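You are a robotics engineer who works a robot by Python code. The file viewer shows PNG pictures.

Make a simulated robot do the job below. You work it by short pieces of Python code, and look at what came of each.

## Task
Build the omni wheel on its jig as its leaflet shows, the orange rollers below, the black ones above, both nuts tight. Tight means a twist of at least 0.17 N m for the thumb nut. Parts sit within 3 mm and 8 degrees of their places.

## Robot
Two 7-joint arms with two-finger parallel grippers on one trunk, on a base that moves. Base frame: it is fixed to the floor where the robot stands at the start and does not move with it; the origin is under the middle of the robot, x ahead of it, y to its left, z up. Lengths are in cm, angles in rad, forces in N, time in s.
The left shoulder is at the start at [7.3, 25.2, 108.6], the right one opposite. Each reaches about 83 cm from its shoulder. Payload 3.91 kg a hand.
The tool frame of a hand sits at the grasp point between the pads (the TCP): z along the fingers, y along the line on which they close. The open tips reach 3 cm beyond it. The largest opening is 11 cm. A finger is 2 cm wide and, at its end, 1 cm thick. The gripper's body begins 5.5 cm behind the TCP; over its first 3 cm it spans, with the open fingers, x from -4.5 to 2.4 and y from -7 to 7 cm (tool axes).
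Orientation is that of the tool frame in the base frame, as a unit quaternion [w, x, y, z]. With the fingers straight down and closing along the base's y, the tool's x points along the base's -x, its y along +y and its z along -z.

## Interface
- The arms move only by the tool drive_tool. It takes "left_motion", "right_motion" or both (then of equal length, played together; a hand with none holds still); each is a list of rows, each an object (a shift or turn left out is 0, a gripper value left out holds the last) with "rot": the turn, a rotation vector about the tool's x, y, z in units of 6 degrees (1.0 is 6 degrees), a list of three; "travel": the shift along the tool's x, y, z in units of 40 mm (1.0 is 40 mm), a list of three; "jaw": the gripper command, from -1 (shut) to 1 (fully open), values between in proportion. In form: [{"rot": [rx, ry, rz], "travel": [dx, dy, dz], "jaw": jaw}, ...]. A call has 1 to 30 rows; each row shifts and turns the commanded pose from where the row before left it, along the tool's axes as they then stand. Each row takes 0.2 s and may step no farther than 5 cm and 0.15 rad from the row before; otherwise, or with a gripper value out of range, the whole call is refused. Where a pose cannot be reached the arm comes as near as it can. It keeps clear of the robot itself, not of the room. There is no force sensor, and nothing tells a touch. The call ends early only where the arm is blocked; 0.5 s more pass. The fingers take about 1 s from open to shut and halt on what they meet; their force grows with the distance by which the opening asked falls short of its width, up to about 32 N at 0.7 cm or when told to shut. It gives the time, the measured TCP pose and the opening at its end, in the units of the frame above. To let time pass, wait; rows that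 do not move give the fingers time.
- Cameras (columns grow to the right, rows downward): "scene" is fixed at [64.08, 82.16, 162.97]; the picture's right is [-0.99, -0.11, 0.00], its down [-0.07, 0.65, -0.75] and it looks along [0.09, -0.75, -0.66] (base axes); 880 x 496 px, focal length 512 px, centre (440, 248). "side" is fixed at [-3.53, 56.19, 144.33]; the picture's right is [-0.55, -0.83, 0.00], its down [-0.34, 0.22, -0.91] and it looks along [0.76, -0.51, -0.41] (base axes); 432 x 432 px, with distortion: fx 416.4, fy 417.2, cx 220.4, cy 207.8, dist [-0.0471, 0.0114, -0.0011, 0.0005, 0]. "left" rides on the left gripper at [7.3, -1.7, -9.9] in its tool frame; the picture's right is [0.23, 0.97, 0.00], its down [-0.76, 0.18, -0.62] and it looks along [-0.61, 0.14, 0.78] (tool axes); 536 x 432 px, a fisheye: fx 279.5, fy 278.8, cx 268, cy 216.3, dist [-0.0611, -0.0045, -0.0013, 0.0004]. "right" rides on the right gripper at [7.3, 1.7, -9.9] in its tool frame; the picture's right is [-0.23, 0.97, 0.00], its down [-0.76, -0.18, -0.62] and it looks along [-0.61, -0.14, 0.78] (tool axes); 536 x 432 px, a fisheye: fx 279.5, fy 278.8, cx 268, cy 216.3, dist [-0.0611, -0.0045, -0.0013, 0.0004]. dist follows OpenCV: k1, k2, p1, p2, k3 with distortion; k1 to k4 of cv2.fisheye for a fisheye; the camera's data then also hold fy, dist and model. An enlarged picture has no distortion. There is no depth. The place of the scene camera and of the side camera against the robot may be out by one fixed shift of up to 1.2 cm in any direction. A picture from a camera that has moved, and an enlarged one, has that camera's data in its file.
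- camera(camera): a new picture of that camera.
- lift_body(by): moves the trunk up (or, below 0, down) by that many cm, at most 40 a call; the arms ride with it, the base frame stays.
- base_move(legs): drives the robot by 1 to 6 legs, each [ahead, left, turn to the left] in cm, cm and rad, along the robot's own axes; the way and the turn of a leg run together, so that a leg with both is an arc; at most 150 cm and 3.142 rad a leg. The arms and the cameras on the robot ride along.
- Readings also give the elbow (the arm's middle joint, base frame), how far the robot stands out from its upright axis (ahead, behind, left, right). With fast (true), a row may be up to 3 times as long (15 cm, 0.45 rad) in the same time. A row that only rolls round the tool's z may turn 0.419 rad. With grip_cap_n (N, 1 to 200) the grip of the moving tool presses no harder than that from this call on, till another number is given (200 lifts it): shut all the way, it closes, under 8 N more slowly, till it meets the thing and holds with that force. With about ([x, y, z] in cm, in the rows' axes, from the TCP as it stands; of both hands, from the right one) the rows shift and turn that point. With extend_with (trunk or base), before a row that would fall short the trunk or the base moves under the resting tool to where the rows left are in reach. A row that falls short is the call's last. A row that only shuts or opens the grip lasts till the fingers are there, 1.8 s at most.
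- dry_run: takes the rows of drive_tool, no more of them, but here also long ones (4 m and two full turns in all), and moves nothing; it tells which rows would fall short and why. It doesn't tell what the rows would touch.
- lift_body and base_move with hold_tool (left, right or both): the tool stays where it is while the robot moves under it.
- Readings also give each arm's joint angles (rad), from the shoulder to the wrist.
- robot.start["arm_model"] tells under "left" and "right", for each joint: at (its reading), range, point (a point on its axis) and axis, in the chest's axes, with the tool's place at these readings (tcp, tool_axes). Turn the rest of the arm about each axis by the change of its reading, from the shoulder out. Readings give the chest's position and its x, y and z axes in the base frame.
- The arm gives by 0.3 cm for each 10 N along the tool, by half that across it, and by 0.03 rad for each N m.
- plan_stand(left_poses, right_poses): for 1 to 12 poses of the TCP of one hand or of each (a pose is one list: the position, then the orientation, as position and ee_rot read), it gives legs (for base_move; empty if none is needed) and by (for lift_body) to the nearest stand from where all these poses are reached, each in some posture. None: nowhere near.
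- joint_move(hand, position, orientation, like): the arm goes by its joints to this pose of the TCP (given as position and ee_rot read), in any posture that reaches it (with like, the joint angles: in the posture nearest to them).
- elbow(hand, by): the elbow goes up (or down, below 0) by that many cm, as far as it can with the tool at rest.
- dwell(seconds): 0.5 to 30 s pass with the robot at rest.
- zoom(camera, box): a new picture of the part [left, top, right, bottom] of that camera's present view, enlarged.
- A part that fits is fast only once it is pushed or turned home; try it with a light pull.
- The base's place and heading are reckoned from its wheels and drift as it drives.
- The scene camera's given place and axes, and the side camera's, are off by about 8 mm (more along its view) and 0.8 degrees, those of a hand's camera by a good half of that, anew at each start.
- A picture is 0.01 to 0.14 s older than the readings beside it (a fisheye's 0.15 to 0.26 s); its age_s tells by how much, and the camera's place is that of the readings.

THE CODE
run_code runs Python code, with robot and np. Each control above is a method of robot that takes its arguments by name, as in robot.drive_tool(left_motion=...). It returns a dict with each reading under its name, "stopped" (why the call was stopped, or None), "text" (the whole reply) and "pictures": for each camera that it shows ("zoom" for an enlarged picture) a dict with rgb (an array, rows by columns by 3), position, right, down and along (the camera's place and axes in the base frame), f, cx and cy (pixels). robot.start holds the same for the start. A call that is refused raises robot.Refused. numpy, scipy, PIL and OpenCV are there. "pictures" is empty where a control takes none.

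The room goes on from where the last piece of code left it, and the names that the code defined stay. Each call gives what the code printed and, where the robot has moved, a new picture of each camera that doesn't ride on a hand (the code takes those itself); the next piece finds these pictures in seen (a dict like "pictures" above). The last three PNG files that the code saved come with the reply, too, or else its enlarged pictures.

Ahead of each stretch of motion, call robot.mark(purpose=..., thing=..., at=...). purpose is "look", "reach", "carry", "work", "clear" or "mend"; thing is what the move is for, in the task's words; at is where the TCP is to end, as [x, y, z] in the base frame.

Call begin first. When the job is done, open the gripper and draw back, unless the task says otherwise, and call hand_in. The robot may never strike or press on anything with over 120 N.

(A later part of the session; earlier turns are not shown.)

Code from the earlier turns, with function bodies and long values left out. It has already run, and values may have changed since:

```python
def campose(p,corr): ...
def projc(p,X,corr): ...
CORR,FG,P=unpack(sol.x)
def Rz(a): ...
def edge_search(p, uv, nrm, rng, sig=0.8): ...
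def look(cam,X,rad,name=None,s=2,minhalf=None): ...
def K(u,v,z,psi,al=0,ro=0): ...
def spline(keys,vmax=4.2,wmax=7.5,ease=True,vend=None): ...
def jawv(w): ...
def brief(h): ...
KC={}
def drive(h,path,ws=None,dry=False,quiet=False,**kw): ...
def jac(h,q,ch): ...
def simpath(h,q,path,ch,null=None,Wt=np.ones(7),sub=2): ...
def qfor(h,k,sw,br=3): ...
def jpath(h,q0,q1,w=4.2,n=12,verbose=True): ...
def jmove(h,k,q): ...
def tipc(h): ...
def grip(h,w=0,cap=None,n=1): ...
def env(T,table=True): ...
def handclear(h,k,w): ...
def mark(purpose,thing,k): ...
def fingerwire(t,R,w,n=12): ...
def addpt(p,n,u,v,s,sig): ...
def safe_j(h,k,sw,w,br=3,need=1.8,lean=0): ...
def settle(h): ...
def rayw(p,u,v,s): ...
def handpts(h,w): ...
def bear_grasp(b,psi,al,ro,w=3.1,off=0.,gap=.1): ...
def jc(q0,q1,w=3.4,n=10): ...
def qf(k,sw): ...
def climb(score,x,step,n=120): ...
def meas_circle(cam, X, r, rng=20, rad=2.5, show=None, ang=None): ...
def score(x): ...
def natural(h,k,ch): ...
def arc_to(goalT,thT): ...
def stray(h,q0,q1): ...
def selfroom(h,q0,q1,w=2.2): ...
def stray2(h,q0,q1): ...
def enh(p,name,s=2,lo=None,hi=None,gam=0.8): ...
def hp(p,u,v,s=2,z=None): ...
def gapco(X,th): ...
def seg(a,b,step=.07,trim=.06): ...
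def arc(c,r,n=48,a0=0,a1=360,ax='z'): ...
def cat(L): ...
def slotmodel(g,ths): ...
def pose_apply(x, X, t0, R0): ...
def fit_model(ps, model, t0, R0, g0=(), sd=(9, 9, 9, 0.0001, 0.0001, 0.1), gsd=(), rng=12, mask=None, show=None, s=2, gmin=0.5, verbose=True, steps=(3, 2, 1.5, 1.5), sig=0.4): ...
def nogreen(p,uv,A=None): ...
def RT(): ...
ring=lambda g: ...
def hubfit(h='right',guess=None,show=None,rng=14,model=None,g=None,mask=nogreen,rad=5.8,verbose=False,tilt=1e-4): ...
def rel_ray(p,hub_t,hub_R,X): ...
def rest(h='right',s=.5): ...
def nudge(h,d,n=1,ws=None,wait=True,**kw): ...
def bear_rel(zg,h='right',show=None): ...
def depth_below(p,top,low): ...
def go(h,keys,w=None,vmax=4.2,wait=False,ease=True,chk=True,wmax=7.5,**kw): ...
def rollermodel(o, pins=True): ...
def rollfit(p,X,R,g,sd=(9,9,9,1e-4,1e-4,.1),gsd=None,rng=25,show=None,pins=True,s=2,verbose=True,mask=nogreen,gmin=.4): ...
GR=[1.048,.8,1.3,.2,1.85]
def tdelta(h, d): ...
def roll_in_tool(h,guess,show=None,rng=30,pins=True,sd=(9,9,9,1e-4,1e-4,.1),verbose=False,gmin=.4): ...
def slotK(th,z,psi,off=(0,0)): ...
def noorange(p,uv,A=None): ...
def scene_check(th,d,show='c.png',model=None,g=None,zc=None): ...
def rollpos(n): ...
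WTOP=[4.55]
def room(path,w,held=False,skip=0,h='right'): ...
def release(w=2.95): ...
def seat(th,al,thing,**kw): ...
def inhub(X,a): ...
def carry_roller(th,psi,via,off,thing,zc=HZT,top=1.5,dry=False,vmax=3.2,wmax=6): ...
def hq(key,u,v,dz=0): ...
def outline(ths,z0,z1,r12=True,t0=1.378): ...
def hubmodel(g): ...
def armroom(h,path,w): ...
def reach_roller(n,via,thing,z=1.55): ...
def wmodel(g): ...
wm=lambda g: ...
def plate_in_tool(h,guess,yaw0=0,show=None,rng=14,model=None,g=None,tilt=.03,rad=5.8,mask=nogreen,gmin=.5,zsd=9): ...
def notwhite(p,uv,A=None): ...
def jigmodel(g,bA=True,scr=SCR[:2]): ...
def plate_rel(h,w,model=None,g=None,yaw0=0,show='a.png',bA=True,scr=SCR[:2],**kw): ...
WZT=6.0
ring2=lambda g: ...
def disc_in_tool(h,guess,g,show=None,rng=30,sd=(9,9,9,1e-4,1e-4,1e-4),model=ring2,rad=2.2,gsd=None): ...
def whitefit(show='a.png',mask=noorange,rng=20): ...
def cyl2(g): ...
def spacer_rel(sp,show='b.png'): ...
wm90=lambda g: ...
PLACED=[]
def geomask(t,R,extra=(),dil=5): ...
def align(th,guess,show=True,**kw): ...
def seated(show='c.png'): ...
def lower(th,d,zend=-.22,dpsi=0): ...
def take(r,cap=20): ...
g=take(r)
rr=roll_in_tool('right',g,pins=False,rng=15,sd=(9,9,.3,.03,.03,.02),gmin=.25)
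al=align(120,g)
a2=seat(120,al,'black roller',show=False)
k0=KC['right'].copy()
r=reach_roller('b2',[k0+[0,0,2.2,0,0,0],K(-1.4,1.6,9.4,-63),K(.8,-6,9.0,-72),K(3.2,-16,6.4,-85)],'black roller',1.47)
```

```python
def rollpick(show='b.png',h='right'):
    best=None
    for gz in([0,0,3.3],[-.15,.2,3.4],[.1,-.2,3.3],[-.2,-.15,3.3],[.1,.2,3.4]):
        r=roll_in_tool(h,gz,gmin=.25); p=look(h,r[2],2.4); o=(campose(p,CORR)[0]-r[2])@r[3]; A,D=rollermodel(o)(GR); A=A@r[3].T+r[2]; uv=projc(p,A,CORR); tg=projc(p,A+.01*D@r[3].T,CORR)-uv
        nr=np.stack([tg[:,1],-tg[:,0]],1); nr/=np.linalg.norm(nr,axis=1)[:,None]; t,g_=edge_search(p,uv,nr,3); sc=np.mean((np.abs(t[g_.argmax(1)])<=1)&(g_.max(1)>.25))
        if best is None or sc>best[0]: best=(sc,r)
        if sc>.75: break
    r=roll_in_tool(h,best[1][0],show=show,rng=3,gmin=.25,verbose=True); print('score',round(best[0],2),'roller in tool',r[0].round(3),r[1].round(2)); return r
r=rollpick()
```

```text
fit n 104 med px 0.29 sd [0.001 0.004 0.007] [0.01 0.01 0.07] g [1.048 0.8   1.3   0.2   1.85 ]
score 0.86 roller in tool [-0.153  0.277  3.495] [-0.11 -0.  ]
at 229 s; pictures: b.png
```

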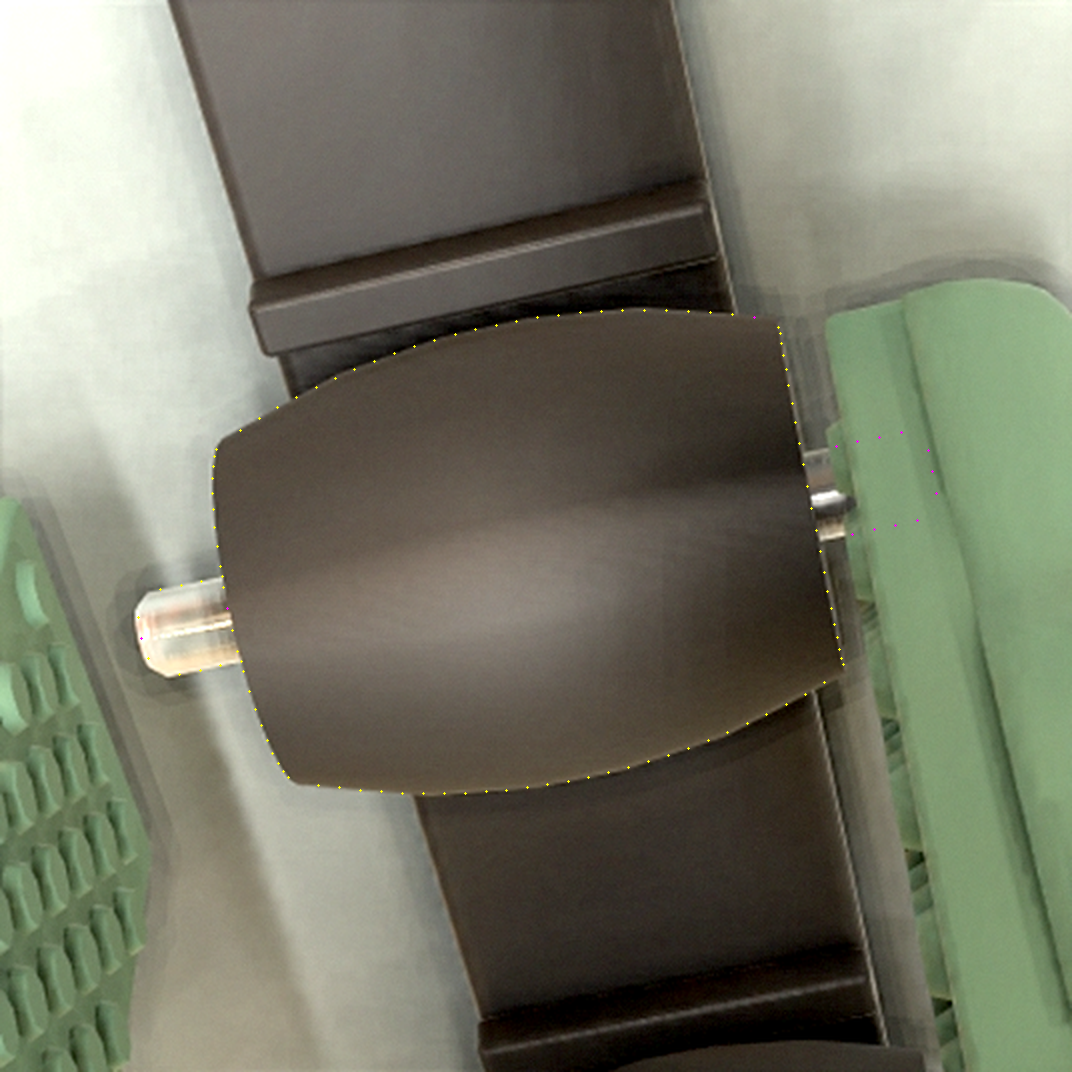

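```python
d=tdelta('right',[-.11,.25,.17]); nudge('right',d); r=rollpick()
```

```text
t=229.5 stopped=None k=[  4.12 -21.41   1.45 -89.98   0.14   0.02] w=3.4 sw=-80 q=[ 1.76  0.83 -1.8   1.66 -1.68  1.27 -1.07] chest=[ 34.4   0.8 122.3] err=[ 0.03 -0.23  0.15] [0.14 0.02 0.02]
  fit n 96 med px 0.25 sd [0.001 0.004 0.008] [0.01 0.01 0.06] g [1.048 0.8   1.3   0.2   1.85 ]
score 0.81 roller in tool [ 0.025 -0.023  3.3  ] [-0.06 -0.  ]
at 230 s; pictures: scene, side, b.png
```

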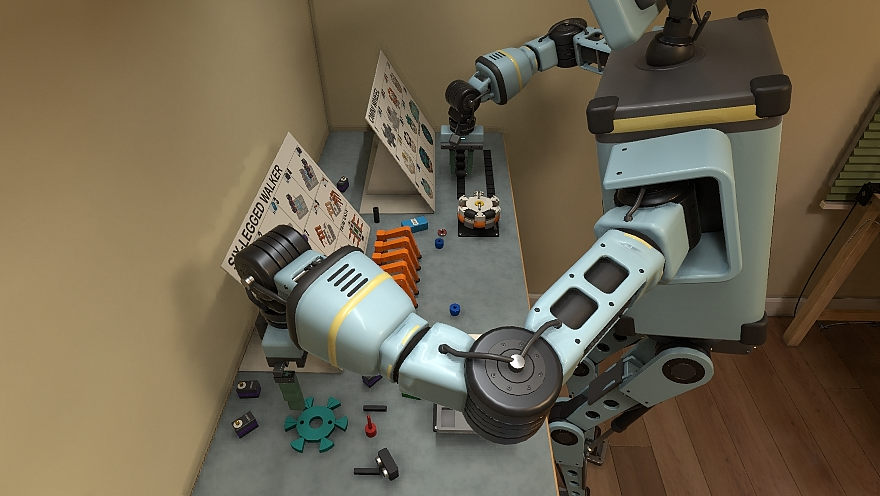

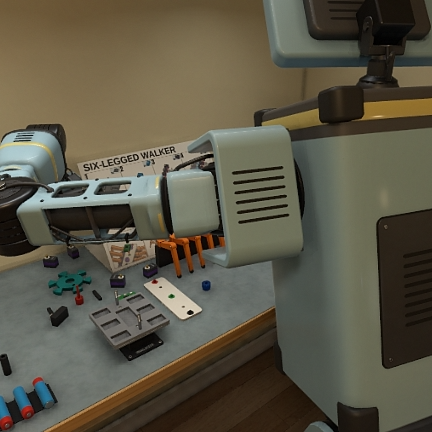

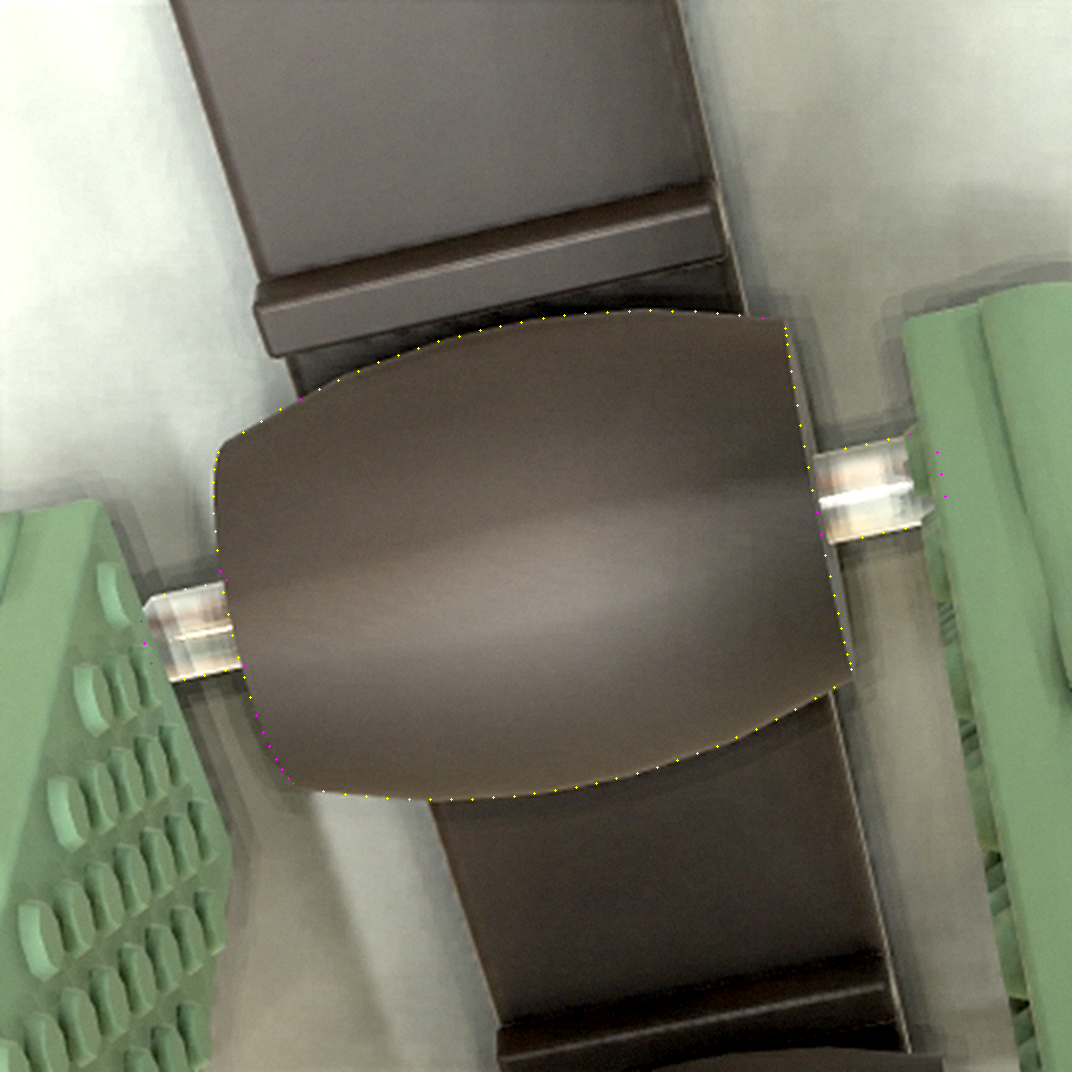

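```python
g=take(r)
carry_roller(180,-180,[K(1.8,-16.5,6.6,-113),K(-3.2,-6.5,8.5,-158),K(-4.3,-.8,8.8,-177)],g[:2],'black roller',zc=WZT,wmax=7)
al=align(180,g)
```

```text
t=230.3 stopped=None k=[  4.12 -21.41   1.46 -89.98   0.14   0.02] w=2.52 sw=-80 q=[ 1.76  0.84 -1.8   1.66 -1.68  1.27 -1.07] chest=[ 34.4   0.8 122.3] err=[ 0.03 -0.23  0.16] [0.14 0.02 0.02]
rows 16 room studs/wheel/other (2.69, 0.51, 4.68) margin 0.31 arm 9
t=234.4 stopped=None k=[  -4.42   -0.29    7.5  -179.79   -0.03    0.17] w=2.52 sw=-88 q=[ 1.77  0.6  -1.71  2.19 -1.75  1.46  1.26] chest=[ 34.3   0.9 122.3] err=[-0.06 -0.2   0.05] [0.17 0.03 0.21]
  fit n 57 med px 0.29 sd [0.002 0.003 0.001] [0.37 1.71 0.21] g [1.048 0.8   1.3   0.2   1.85 ]
  fit n 556 med px 0.19 sd [0.001 0.001 0.003] [0.01 0.01 0.01] g [0.]
roller in tool [ 0.018 -0.01   3.32 ] [-0.83  0.71] | rel slot (radial, axial, up) [ 0.038 -0.148  1.1  ] yaw -0.51 tool yaw 0.32 | plate [-0.05 -0.33  6.02]
at 234 s; pictures: scene, side, b.png, a.png
```

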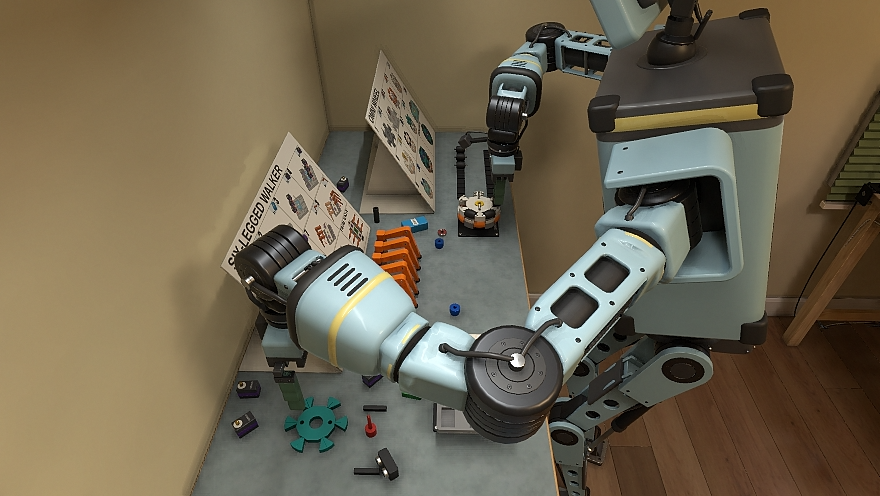

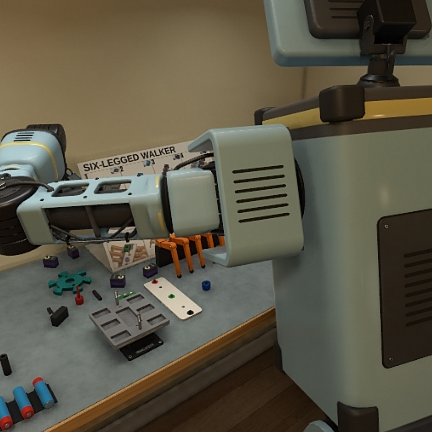

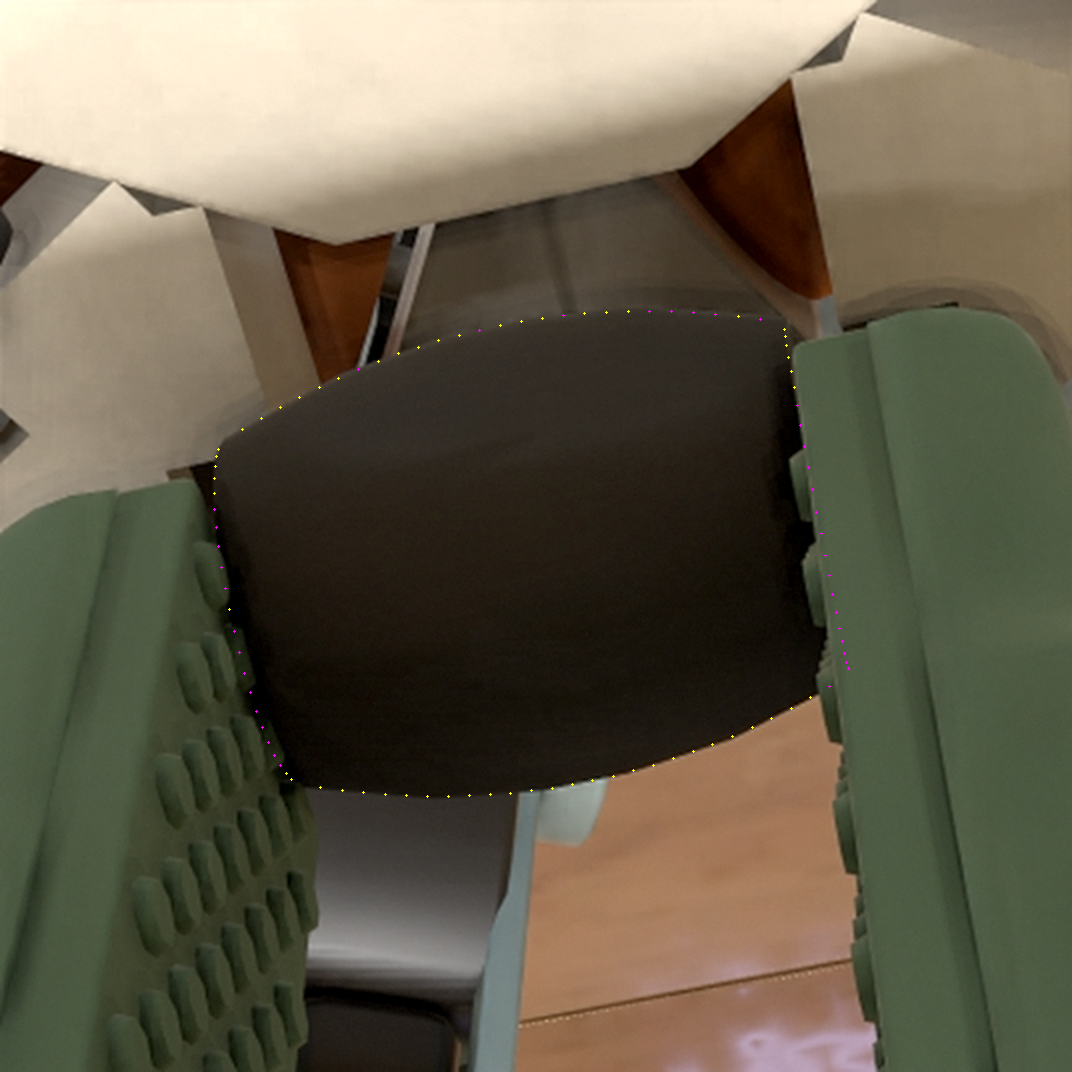

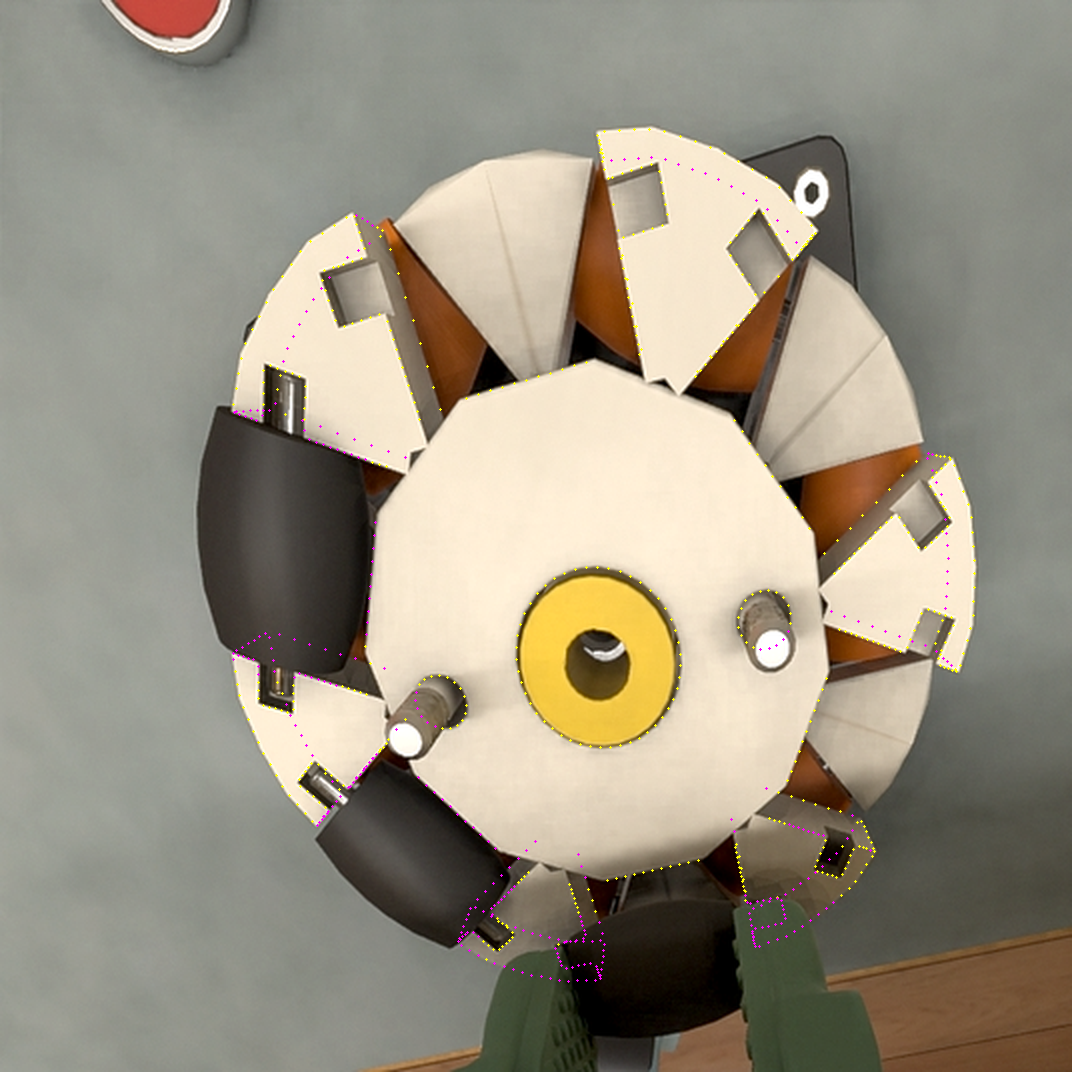

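```python
def reach_roller(n,via,thing,z=1.48,du=-.02):
    c=rollpos(n); kg=K(c[0]+du,c[1]-.12,z,-90); keys=list(via)+[kg+[.1,.5,2.6,0,0,0],kg+[0,0,1.1,0,0,0],kg]
    path=spline([KC['right']]+keys); rm=room(np.vstack([KC['right'],path]),3.45,False,skip=-2); am=armroom('right',path,3.5); print('room',rm,am); assert rm[0]>.35 and min([9]+list(am.values()))>2
    mark('reach',thing,kg); go('right',keys,w=[None,None]+[3.45]*(len(path)-2),wait=True)
    return rollpick()
a2=seat(180,al,'black roller',show=False)
assert a2[0][2]<-.08
PLACED.append(180)
mark('clear','black roller',KC['right']+[0,0,1.8,0,0,0]); release(); k0=KC['right'].copy()
r=reach_roller('b3',[k0+[0,0,1.8,0,0,0],K(-3.6,-6.5,8.0,-158),K(2.6,-21,5.8,-103)],'black roller',1.47); seated()
```

```text
t=236.2 stopped=None k=[  -4.18   -0.43    6.22 -179.83   -0.02    0.18] w=2.52 sw=-88 q=[ 1.75  0.6  -1.73  2.18 -1.78  1.44  1.25] chest=[ 34.3   0.9 122.3] err=[ 0.13 -0.19  0.11] [0.18 0.02 0.17]
  fit n 45 med px 0.19 sd [0.002 0.004 0.001] [0.52 1.71 0.34] g [1.048 0.8   1.3   0.2   1.85 ]
  fit n 508 med px 0.18 sd [0.001 0.001 0.003] [0.01 0.01 0.01] g [0.]
roller in tool [ 0.019 -0.009  3.32 ] [-0.94  0.78] | rel slot (radial, axial, up) [-0.041  0.057 -0.162] yaw -0.86 tool yaw 0.08 | plate [ 0.18 -0.28  6.02]
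t=236.8 stopped=None k=[  -4.21   -0.48    6.28 -180.32    0.      0.1 ] w=2.92 sw=-88 q=[ 1.75  0.6  -1.73  2.18 -1.78  1.44  1.26] chest=[ 34.3   0.9 122.3] err=[ 0.11 -0.23  0.17] [ 0.1  -0.   -0.32]
room (2.91, 1.24, 4.42) {'leaf': 5.9, 'table': 5.2}
t=240.8 stopped=None k=[  3.98 -25.76   1.41 -89.76   0.08  -0.16] w=3.42 sw=-80 q=[ 1.76  0.88 -1.8   1.58 -1.65  1.26 -1.2 ] chest=[ 34.3   0.8 122.2] err=[ 0.04 -0.29 -0.06] [ 0.08 -0.16  0.24]
  fit n 104 med px 0.24 sd [0.001 0.004 0.007] [0.01 0.01 0.06] g [1.048 0.8   1.3   0.2   1.85 ]
score 0.86 roller in tool [0.032 0.087 3.259] [-0.15 -0.  ]
plate [ 0.026 -0.133  6.   ] 0.1
at 241 s; pictures: scene, side, b.png, c.png
```

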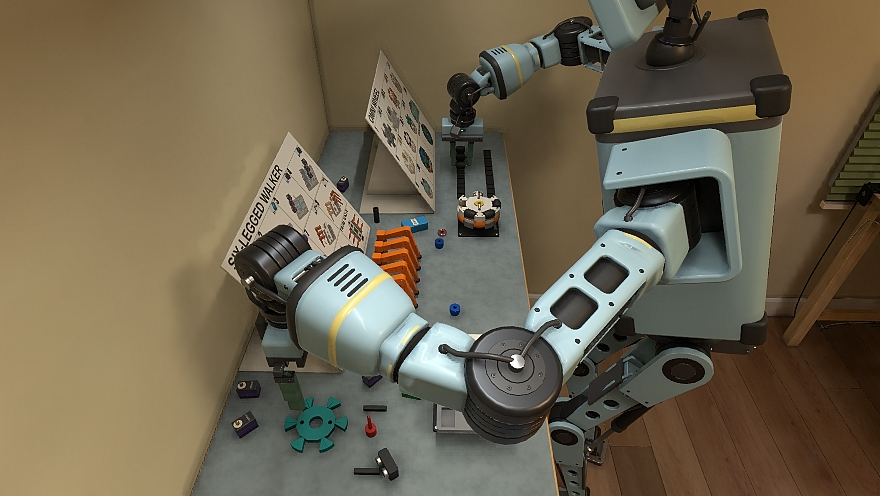

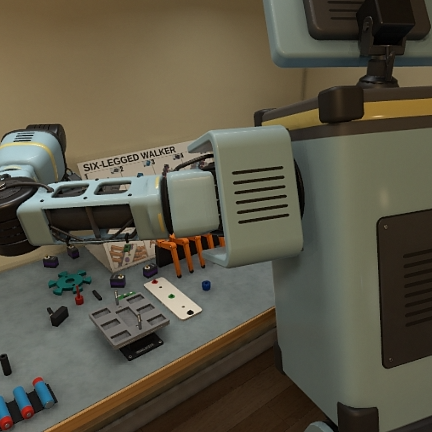

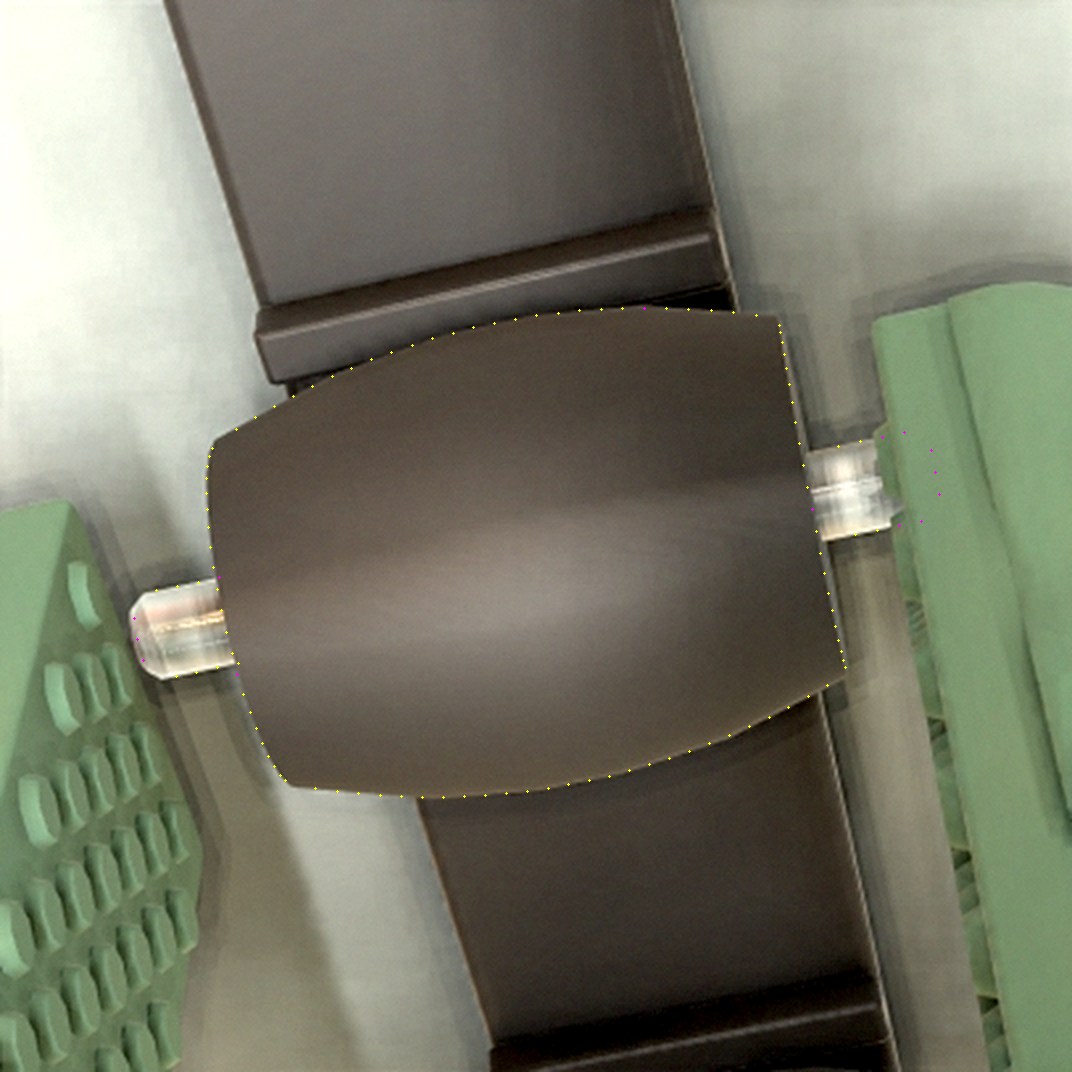

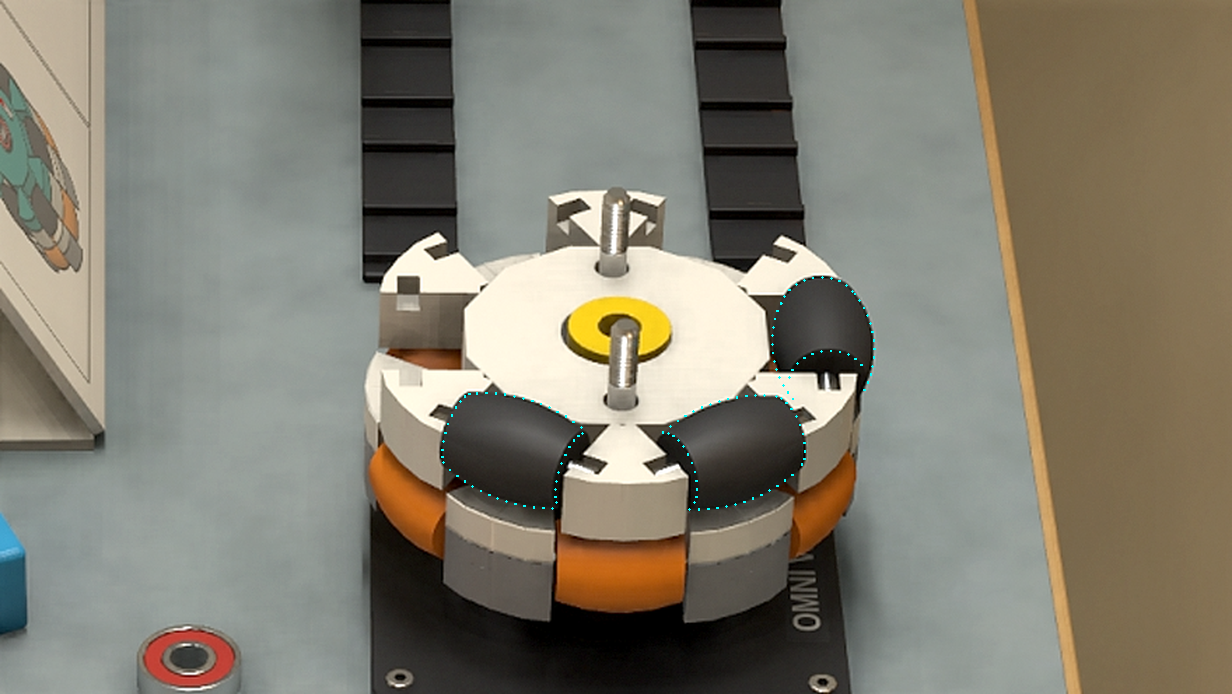

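```python
HC=np.array([.02,-.12]); g=take(r)
carry_roller(0,0,[K(4.1,-20.5,6.4,-70),K(4.4,-7.5,8.5,-23),K(4.4,-.9,8.8,-3)],g[:2],'black roller',zc=WZT,wmax=7)
al=align(0,g)
```

```text
t=241.5 stopped=None k=[  3.99 -25.75   1.41 -89.76   0.09  -0.16] w=2.5 sw=-80 q=[ 1.76  0.88 -1.8   1.58 -1.65  1.26 -1.2 ] chest=[ 34.3   0.8 122.2] err=[ 0.05 -0.28 -0.06] [ 0.09 -0.16  0.24]
rows 16 room studs/wheel/other (3.05, 0.6, 5.0) margin 0.61 arm 9
t=245.5 stopped=None k=[ 4.33 -0.43  7.59  0.04  0.15  0.  ] w=2.5 sw=-83 q=[ 1.86  0.46 -1.76  1.86 -1.64  1.39 -2.08] chest=[ 34.3   0.8 122.2] err=[-0.   -0.31  0.14] [-0.    0.15  0.04]
  fit n 60 med px 0.28 sd [0.001 0.003 0.001] [0.46 1.71 0.24] g [1.048 0.8   1.3   0.2   1.85 ]
  fit n 530 med px 0.18 sd [0.001 0.001 0.003] [0.01 0.01 0.01] g [0.]
roller in tool [ 0.003 -0.001  3.279] [-0.27 -0.47] | rel slot (radial, axial, up) [-0.008  0.003  1.209] yaw -0.41 tool yaw -0.15 | plate [ 0.04 -0.55  6.06]
at 246 s; pictures: scene, side, b.png, a.png
```

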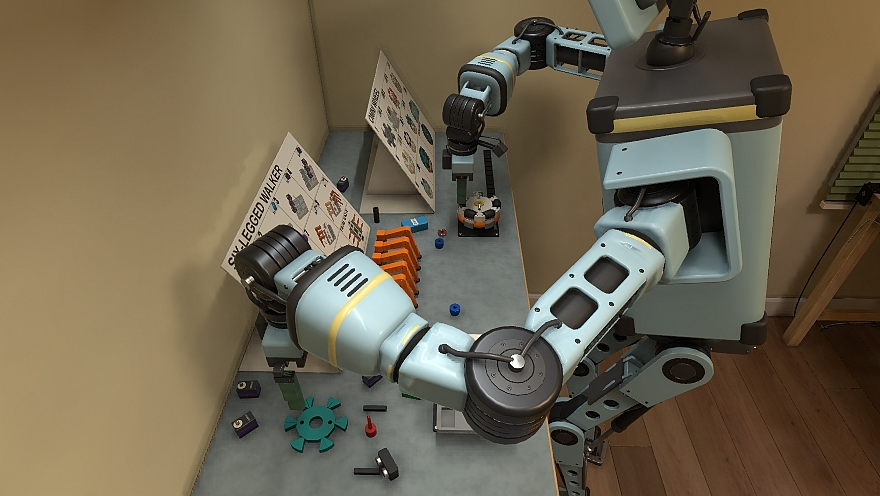

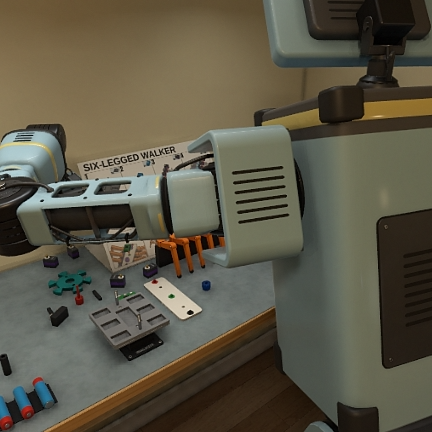

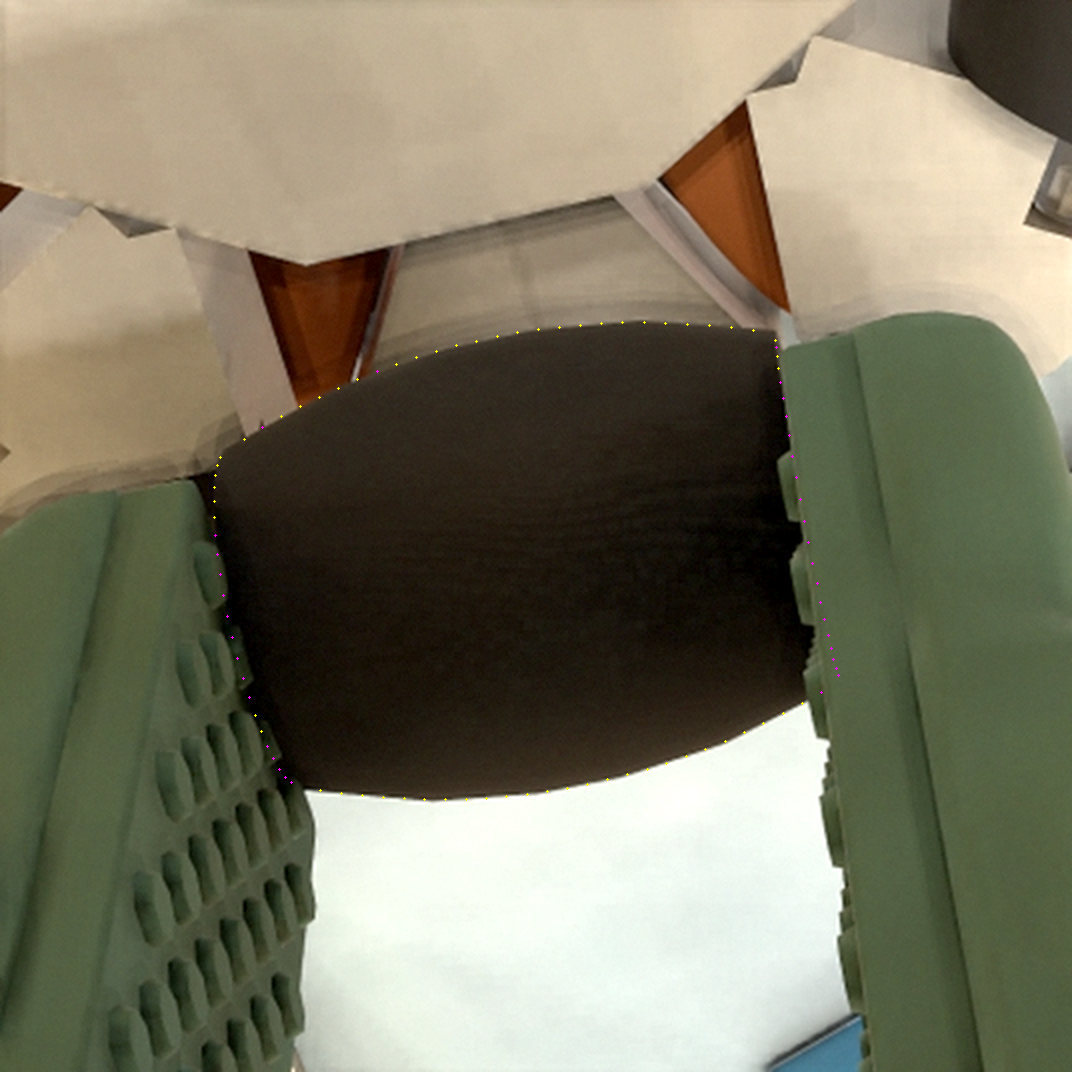

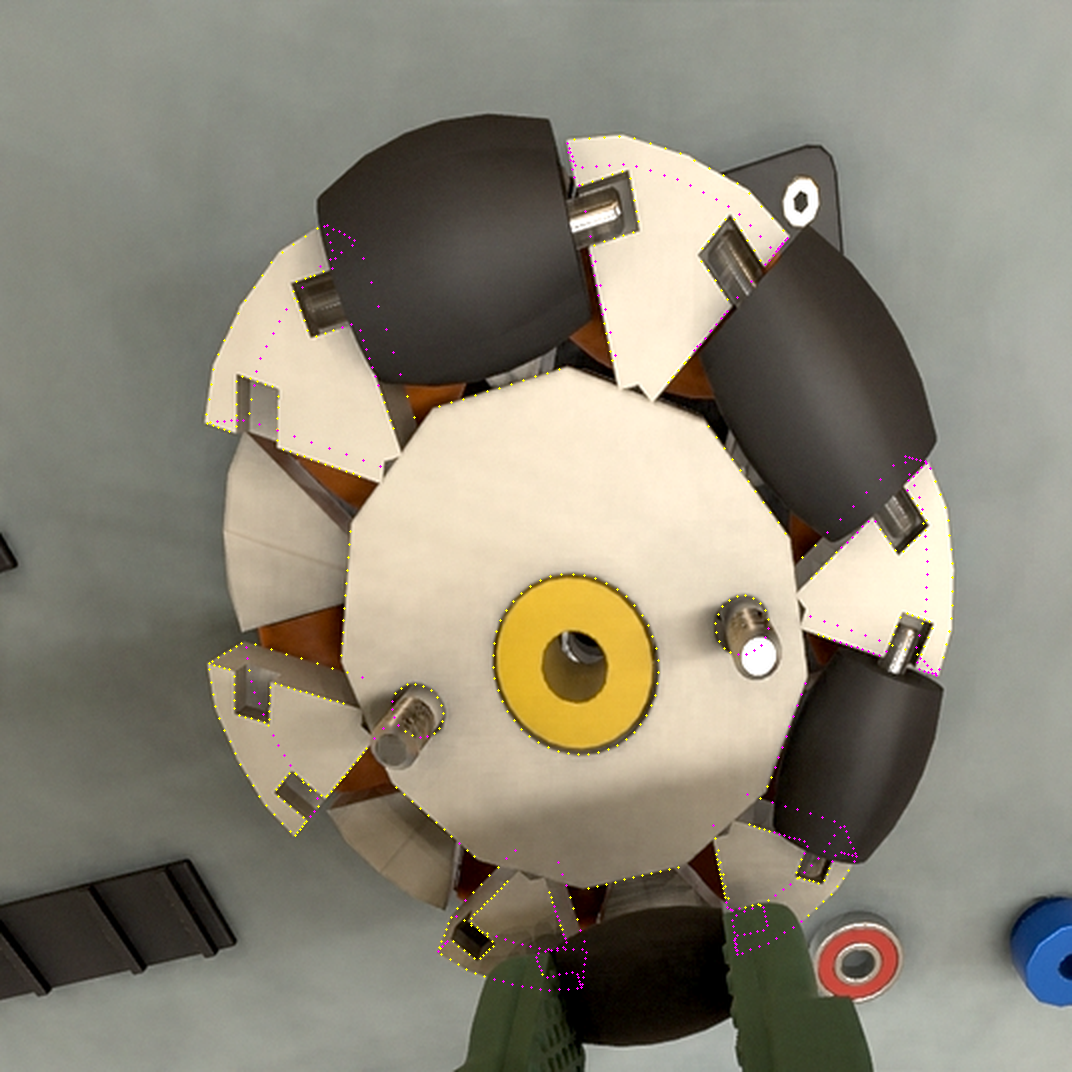

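```python
a2=seat(0,al,'black roller',show=False)
assert a2[0][2]<-.08
PLACED.append(0)
mark('clear','black roller',KC['right']+[0,0,1.8,0,0,0]); release(); k0=KC['right'].copy()
r=reach_roller('b4',[k0+[0,0,1.8,0,0,0],K(4.3,-7.5,8.0,-21),K(4.0,-25,5.8,-78)],'black roller',1.5,du=.02); seated()
```

```text
t=247.1 stopped=None k=[ 4.49 -0.38  6.1  -0.01  0.11  0.03] w=2.5 sw=-83 q=[ 1.83  0.45 -1.78  1.85 -1.66  1.37 -2.08] chest=[ 34.3   0.8 122.2] err=[ 0.14 -0.26  0.09] [-0.03  0.11 -0.01]
  fit n 44 med px 0.27 sd [0.002 0.004 0.001] [0.54 1.71 0.34] g [1.048 0.8   1.3   0.2   1.85 ]
  fit n 483 med px 0.19 sd [0.001 0.001 0.003] [0.01 0.01 0.01] g [0.]
roller in tool [-0.002 -0.003  3.279] [-0.54 -0.15] | rel slot (radial, axial, up) [ 0.015  0.002 -0.266] yaw -0.87 tool yaw -0.32 | plate [ 0.11 -0.34  6.08]
t=247.7 stopped=None k=[ 4.48 -0.37  6.1   0.    0.05  0.04] w=2.92 sw=-83 q=[ 1.83  0.45 -1.78  1.85 -1.66  1.37 -2.08] chest=[ 34.3   0.8 122.2] err=[ 0.14 -0.24  0.09] [-0.04  0.05  0.  ]
room (3.02, 1.22, 4.52) {'leaf': 5.9, 'table': 5.2}
t=251.6 stopped=None k=[  4.06 -30.04   1.5  -90.06   0.12   0.28] w=3.4 sw=-79 q=[ 1.74  0.9  -1.77  1.46 -1.62  1.26 -1.34] chest=[ 34.3   0.8 122.4] err=[ 0.12 -0.12  0.  ] [ 0.12  0.28 -0.06]
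  fit n 93 med px 0.25 sd [0.001 0.004 0.008] [0.01 0.01 0.06] g [1.048 0.8   1.3   0.2   1.85 ]
score 0.81 roller in tool [-0.118  0.011  3.363] [-0.08 -0.  ]
plate [ 0.056 -0.101  6.   ] 0.22
at 252 s; pictures: scene, side, b.png, c.png
```

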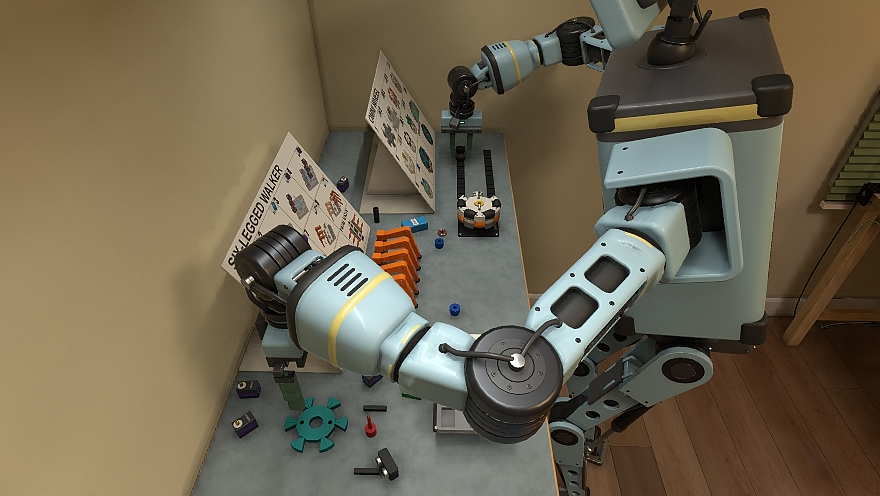

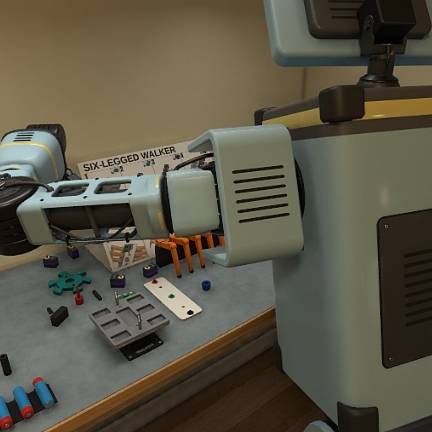

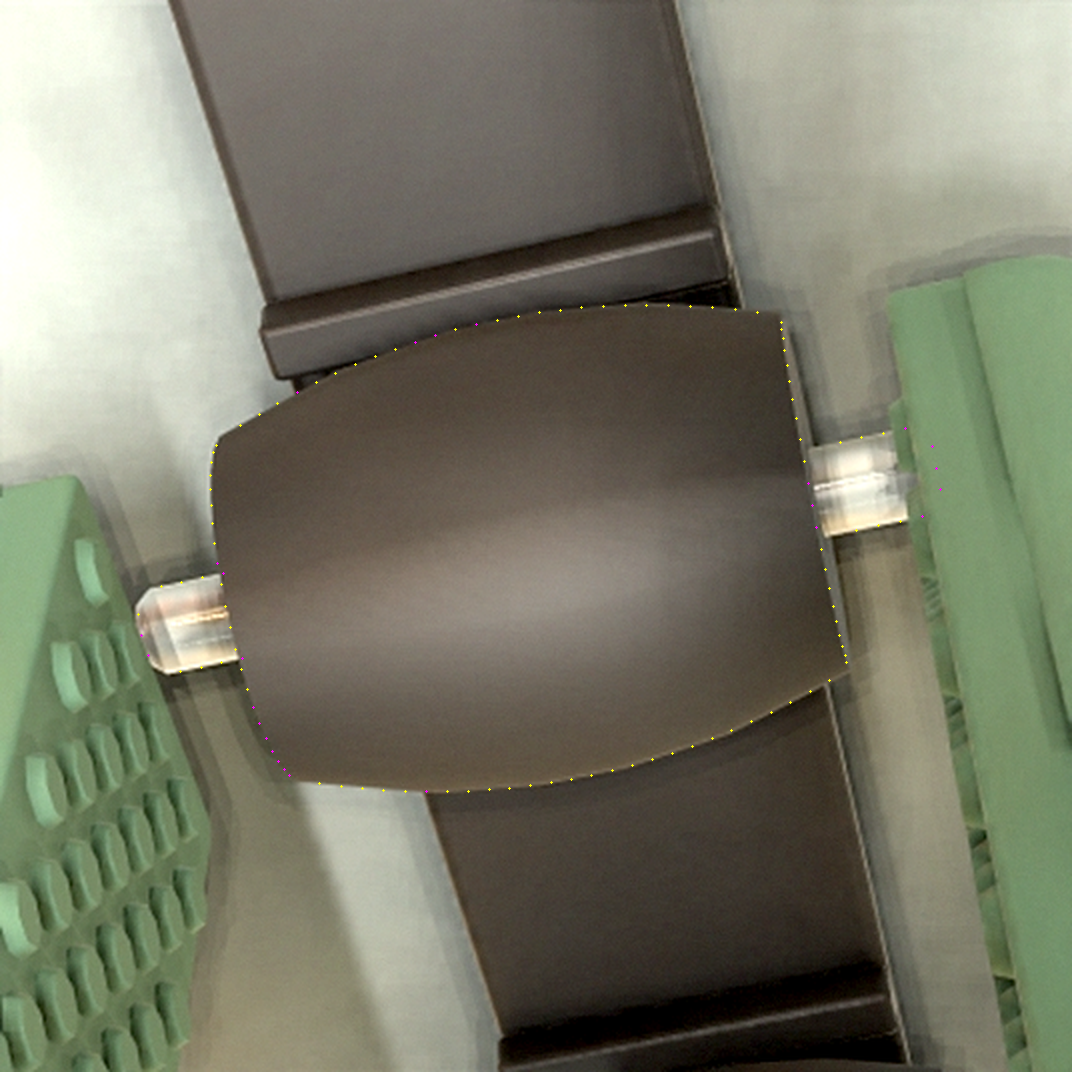

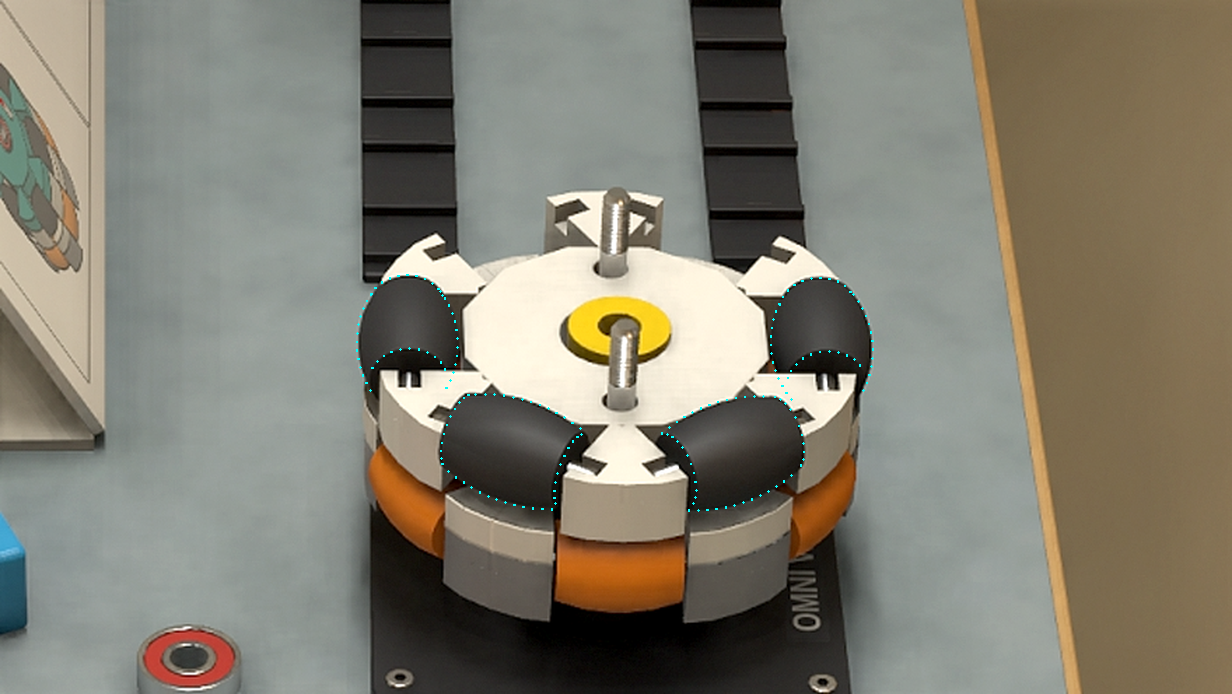

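```python
HC=np.array([.05,-.1]); g=take(r)
carry_roller(-120,-120,[K(2.6,-24.5,5.8,-97),K(-1.4,-9.5,8.3,-114),K(-2.2,-4.7,8.7,-119.3)],g[:2],'black roller',zc=WZT)
al=align(-120,g)
```

```text
t=252.2 stopped=None k=[  4.05 -30.05   1.51 -90.06   0.08   0.24] w=2.52 sw=-79 q=[ 1.74  0.9  -1.77  1.46 -1.62  1.26 -1.34] chest=[ 34.3   0.8 122.4] err=[ 0.11 -0.12  0.01] [ 0.08  0.24 -0.06]
rows 12 room studs/wheel/other (0.93, 2.3, 5.09) margin 0.39 arm 9
t=255.5 stopped=None k=[  -1.99   -3.91    7.54 -120.16    0.21    0.06] w=2.51 sw=-85 q=[ 1.83  0.66 -1.75  2.12 -1.7   1.41  0.08] chest=[ 34.3   0.7 122. ] err=[ 0.04 -0.21  0.09] [ 0.21 -0.05 -0.16]
  fit n 50 med px 0.28 sd [0.003 0.001 0.001] [1.59 0.75 0.23] g [1.048 0.8   1.3   0.2   1.85 ]
  fit n 444 med px 0.21 sd [0.001 0.001 0.003] [0.01 0.01 0.01] g [0.]
roller in tool [-0.01   0.035  3.384] [ 1.34 -0.17] | rel slot (radial, axial, up) [-0.241  0.026  1.068] yaw 0.92 tool yaw -0.41 | plate [ 0.02 -0.44  6.08]
at 256 s; pictures: scene, side, b.png, a.png
```

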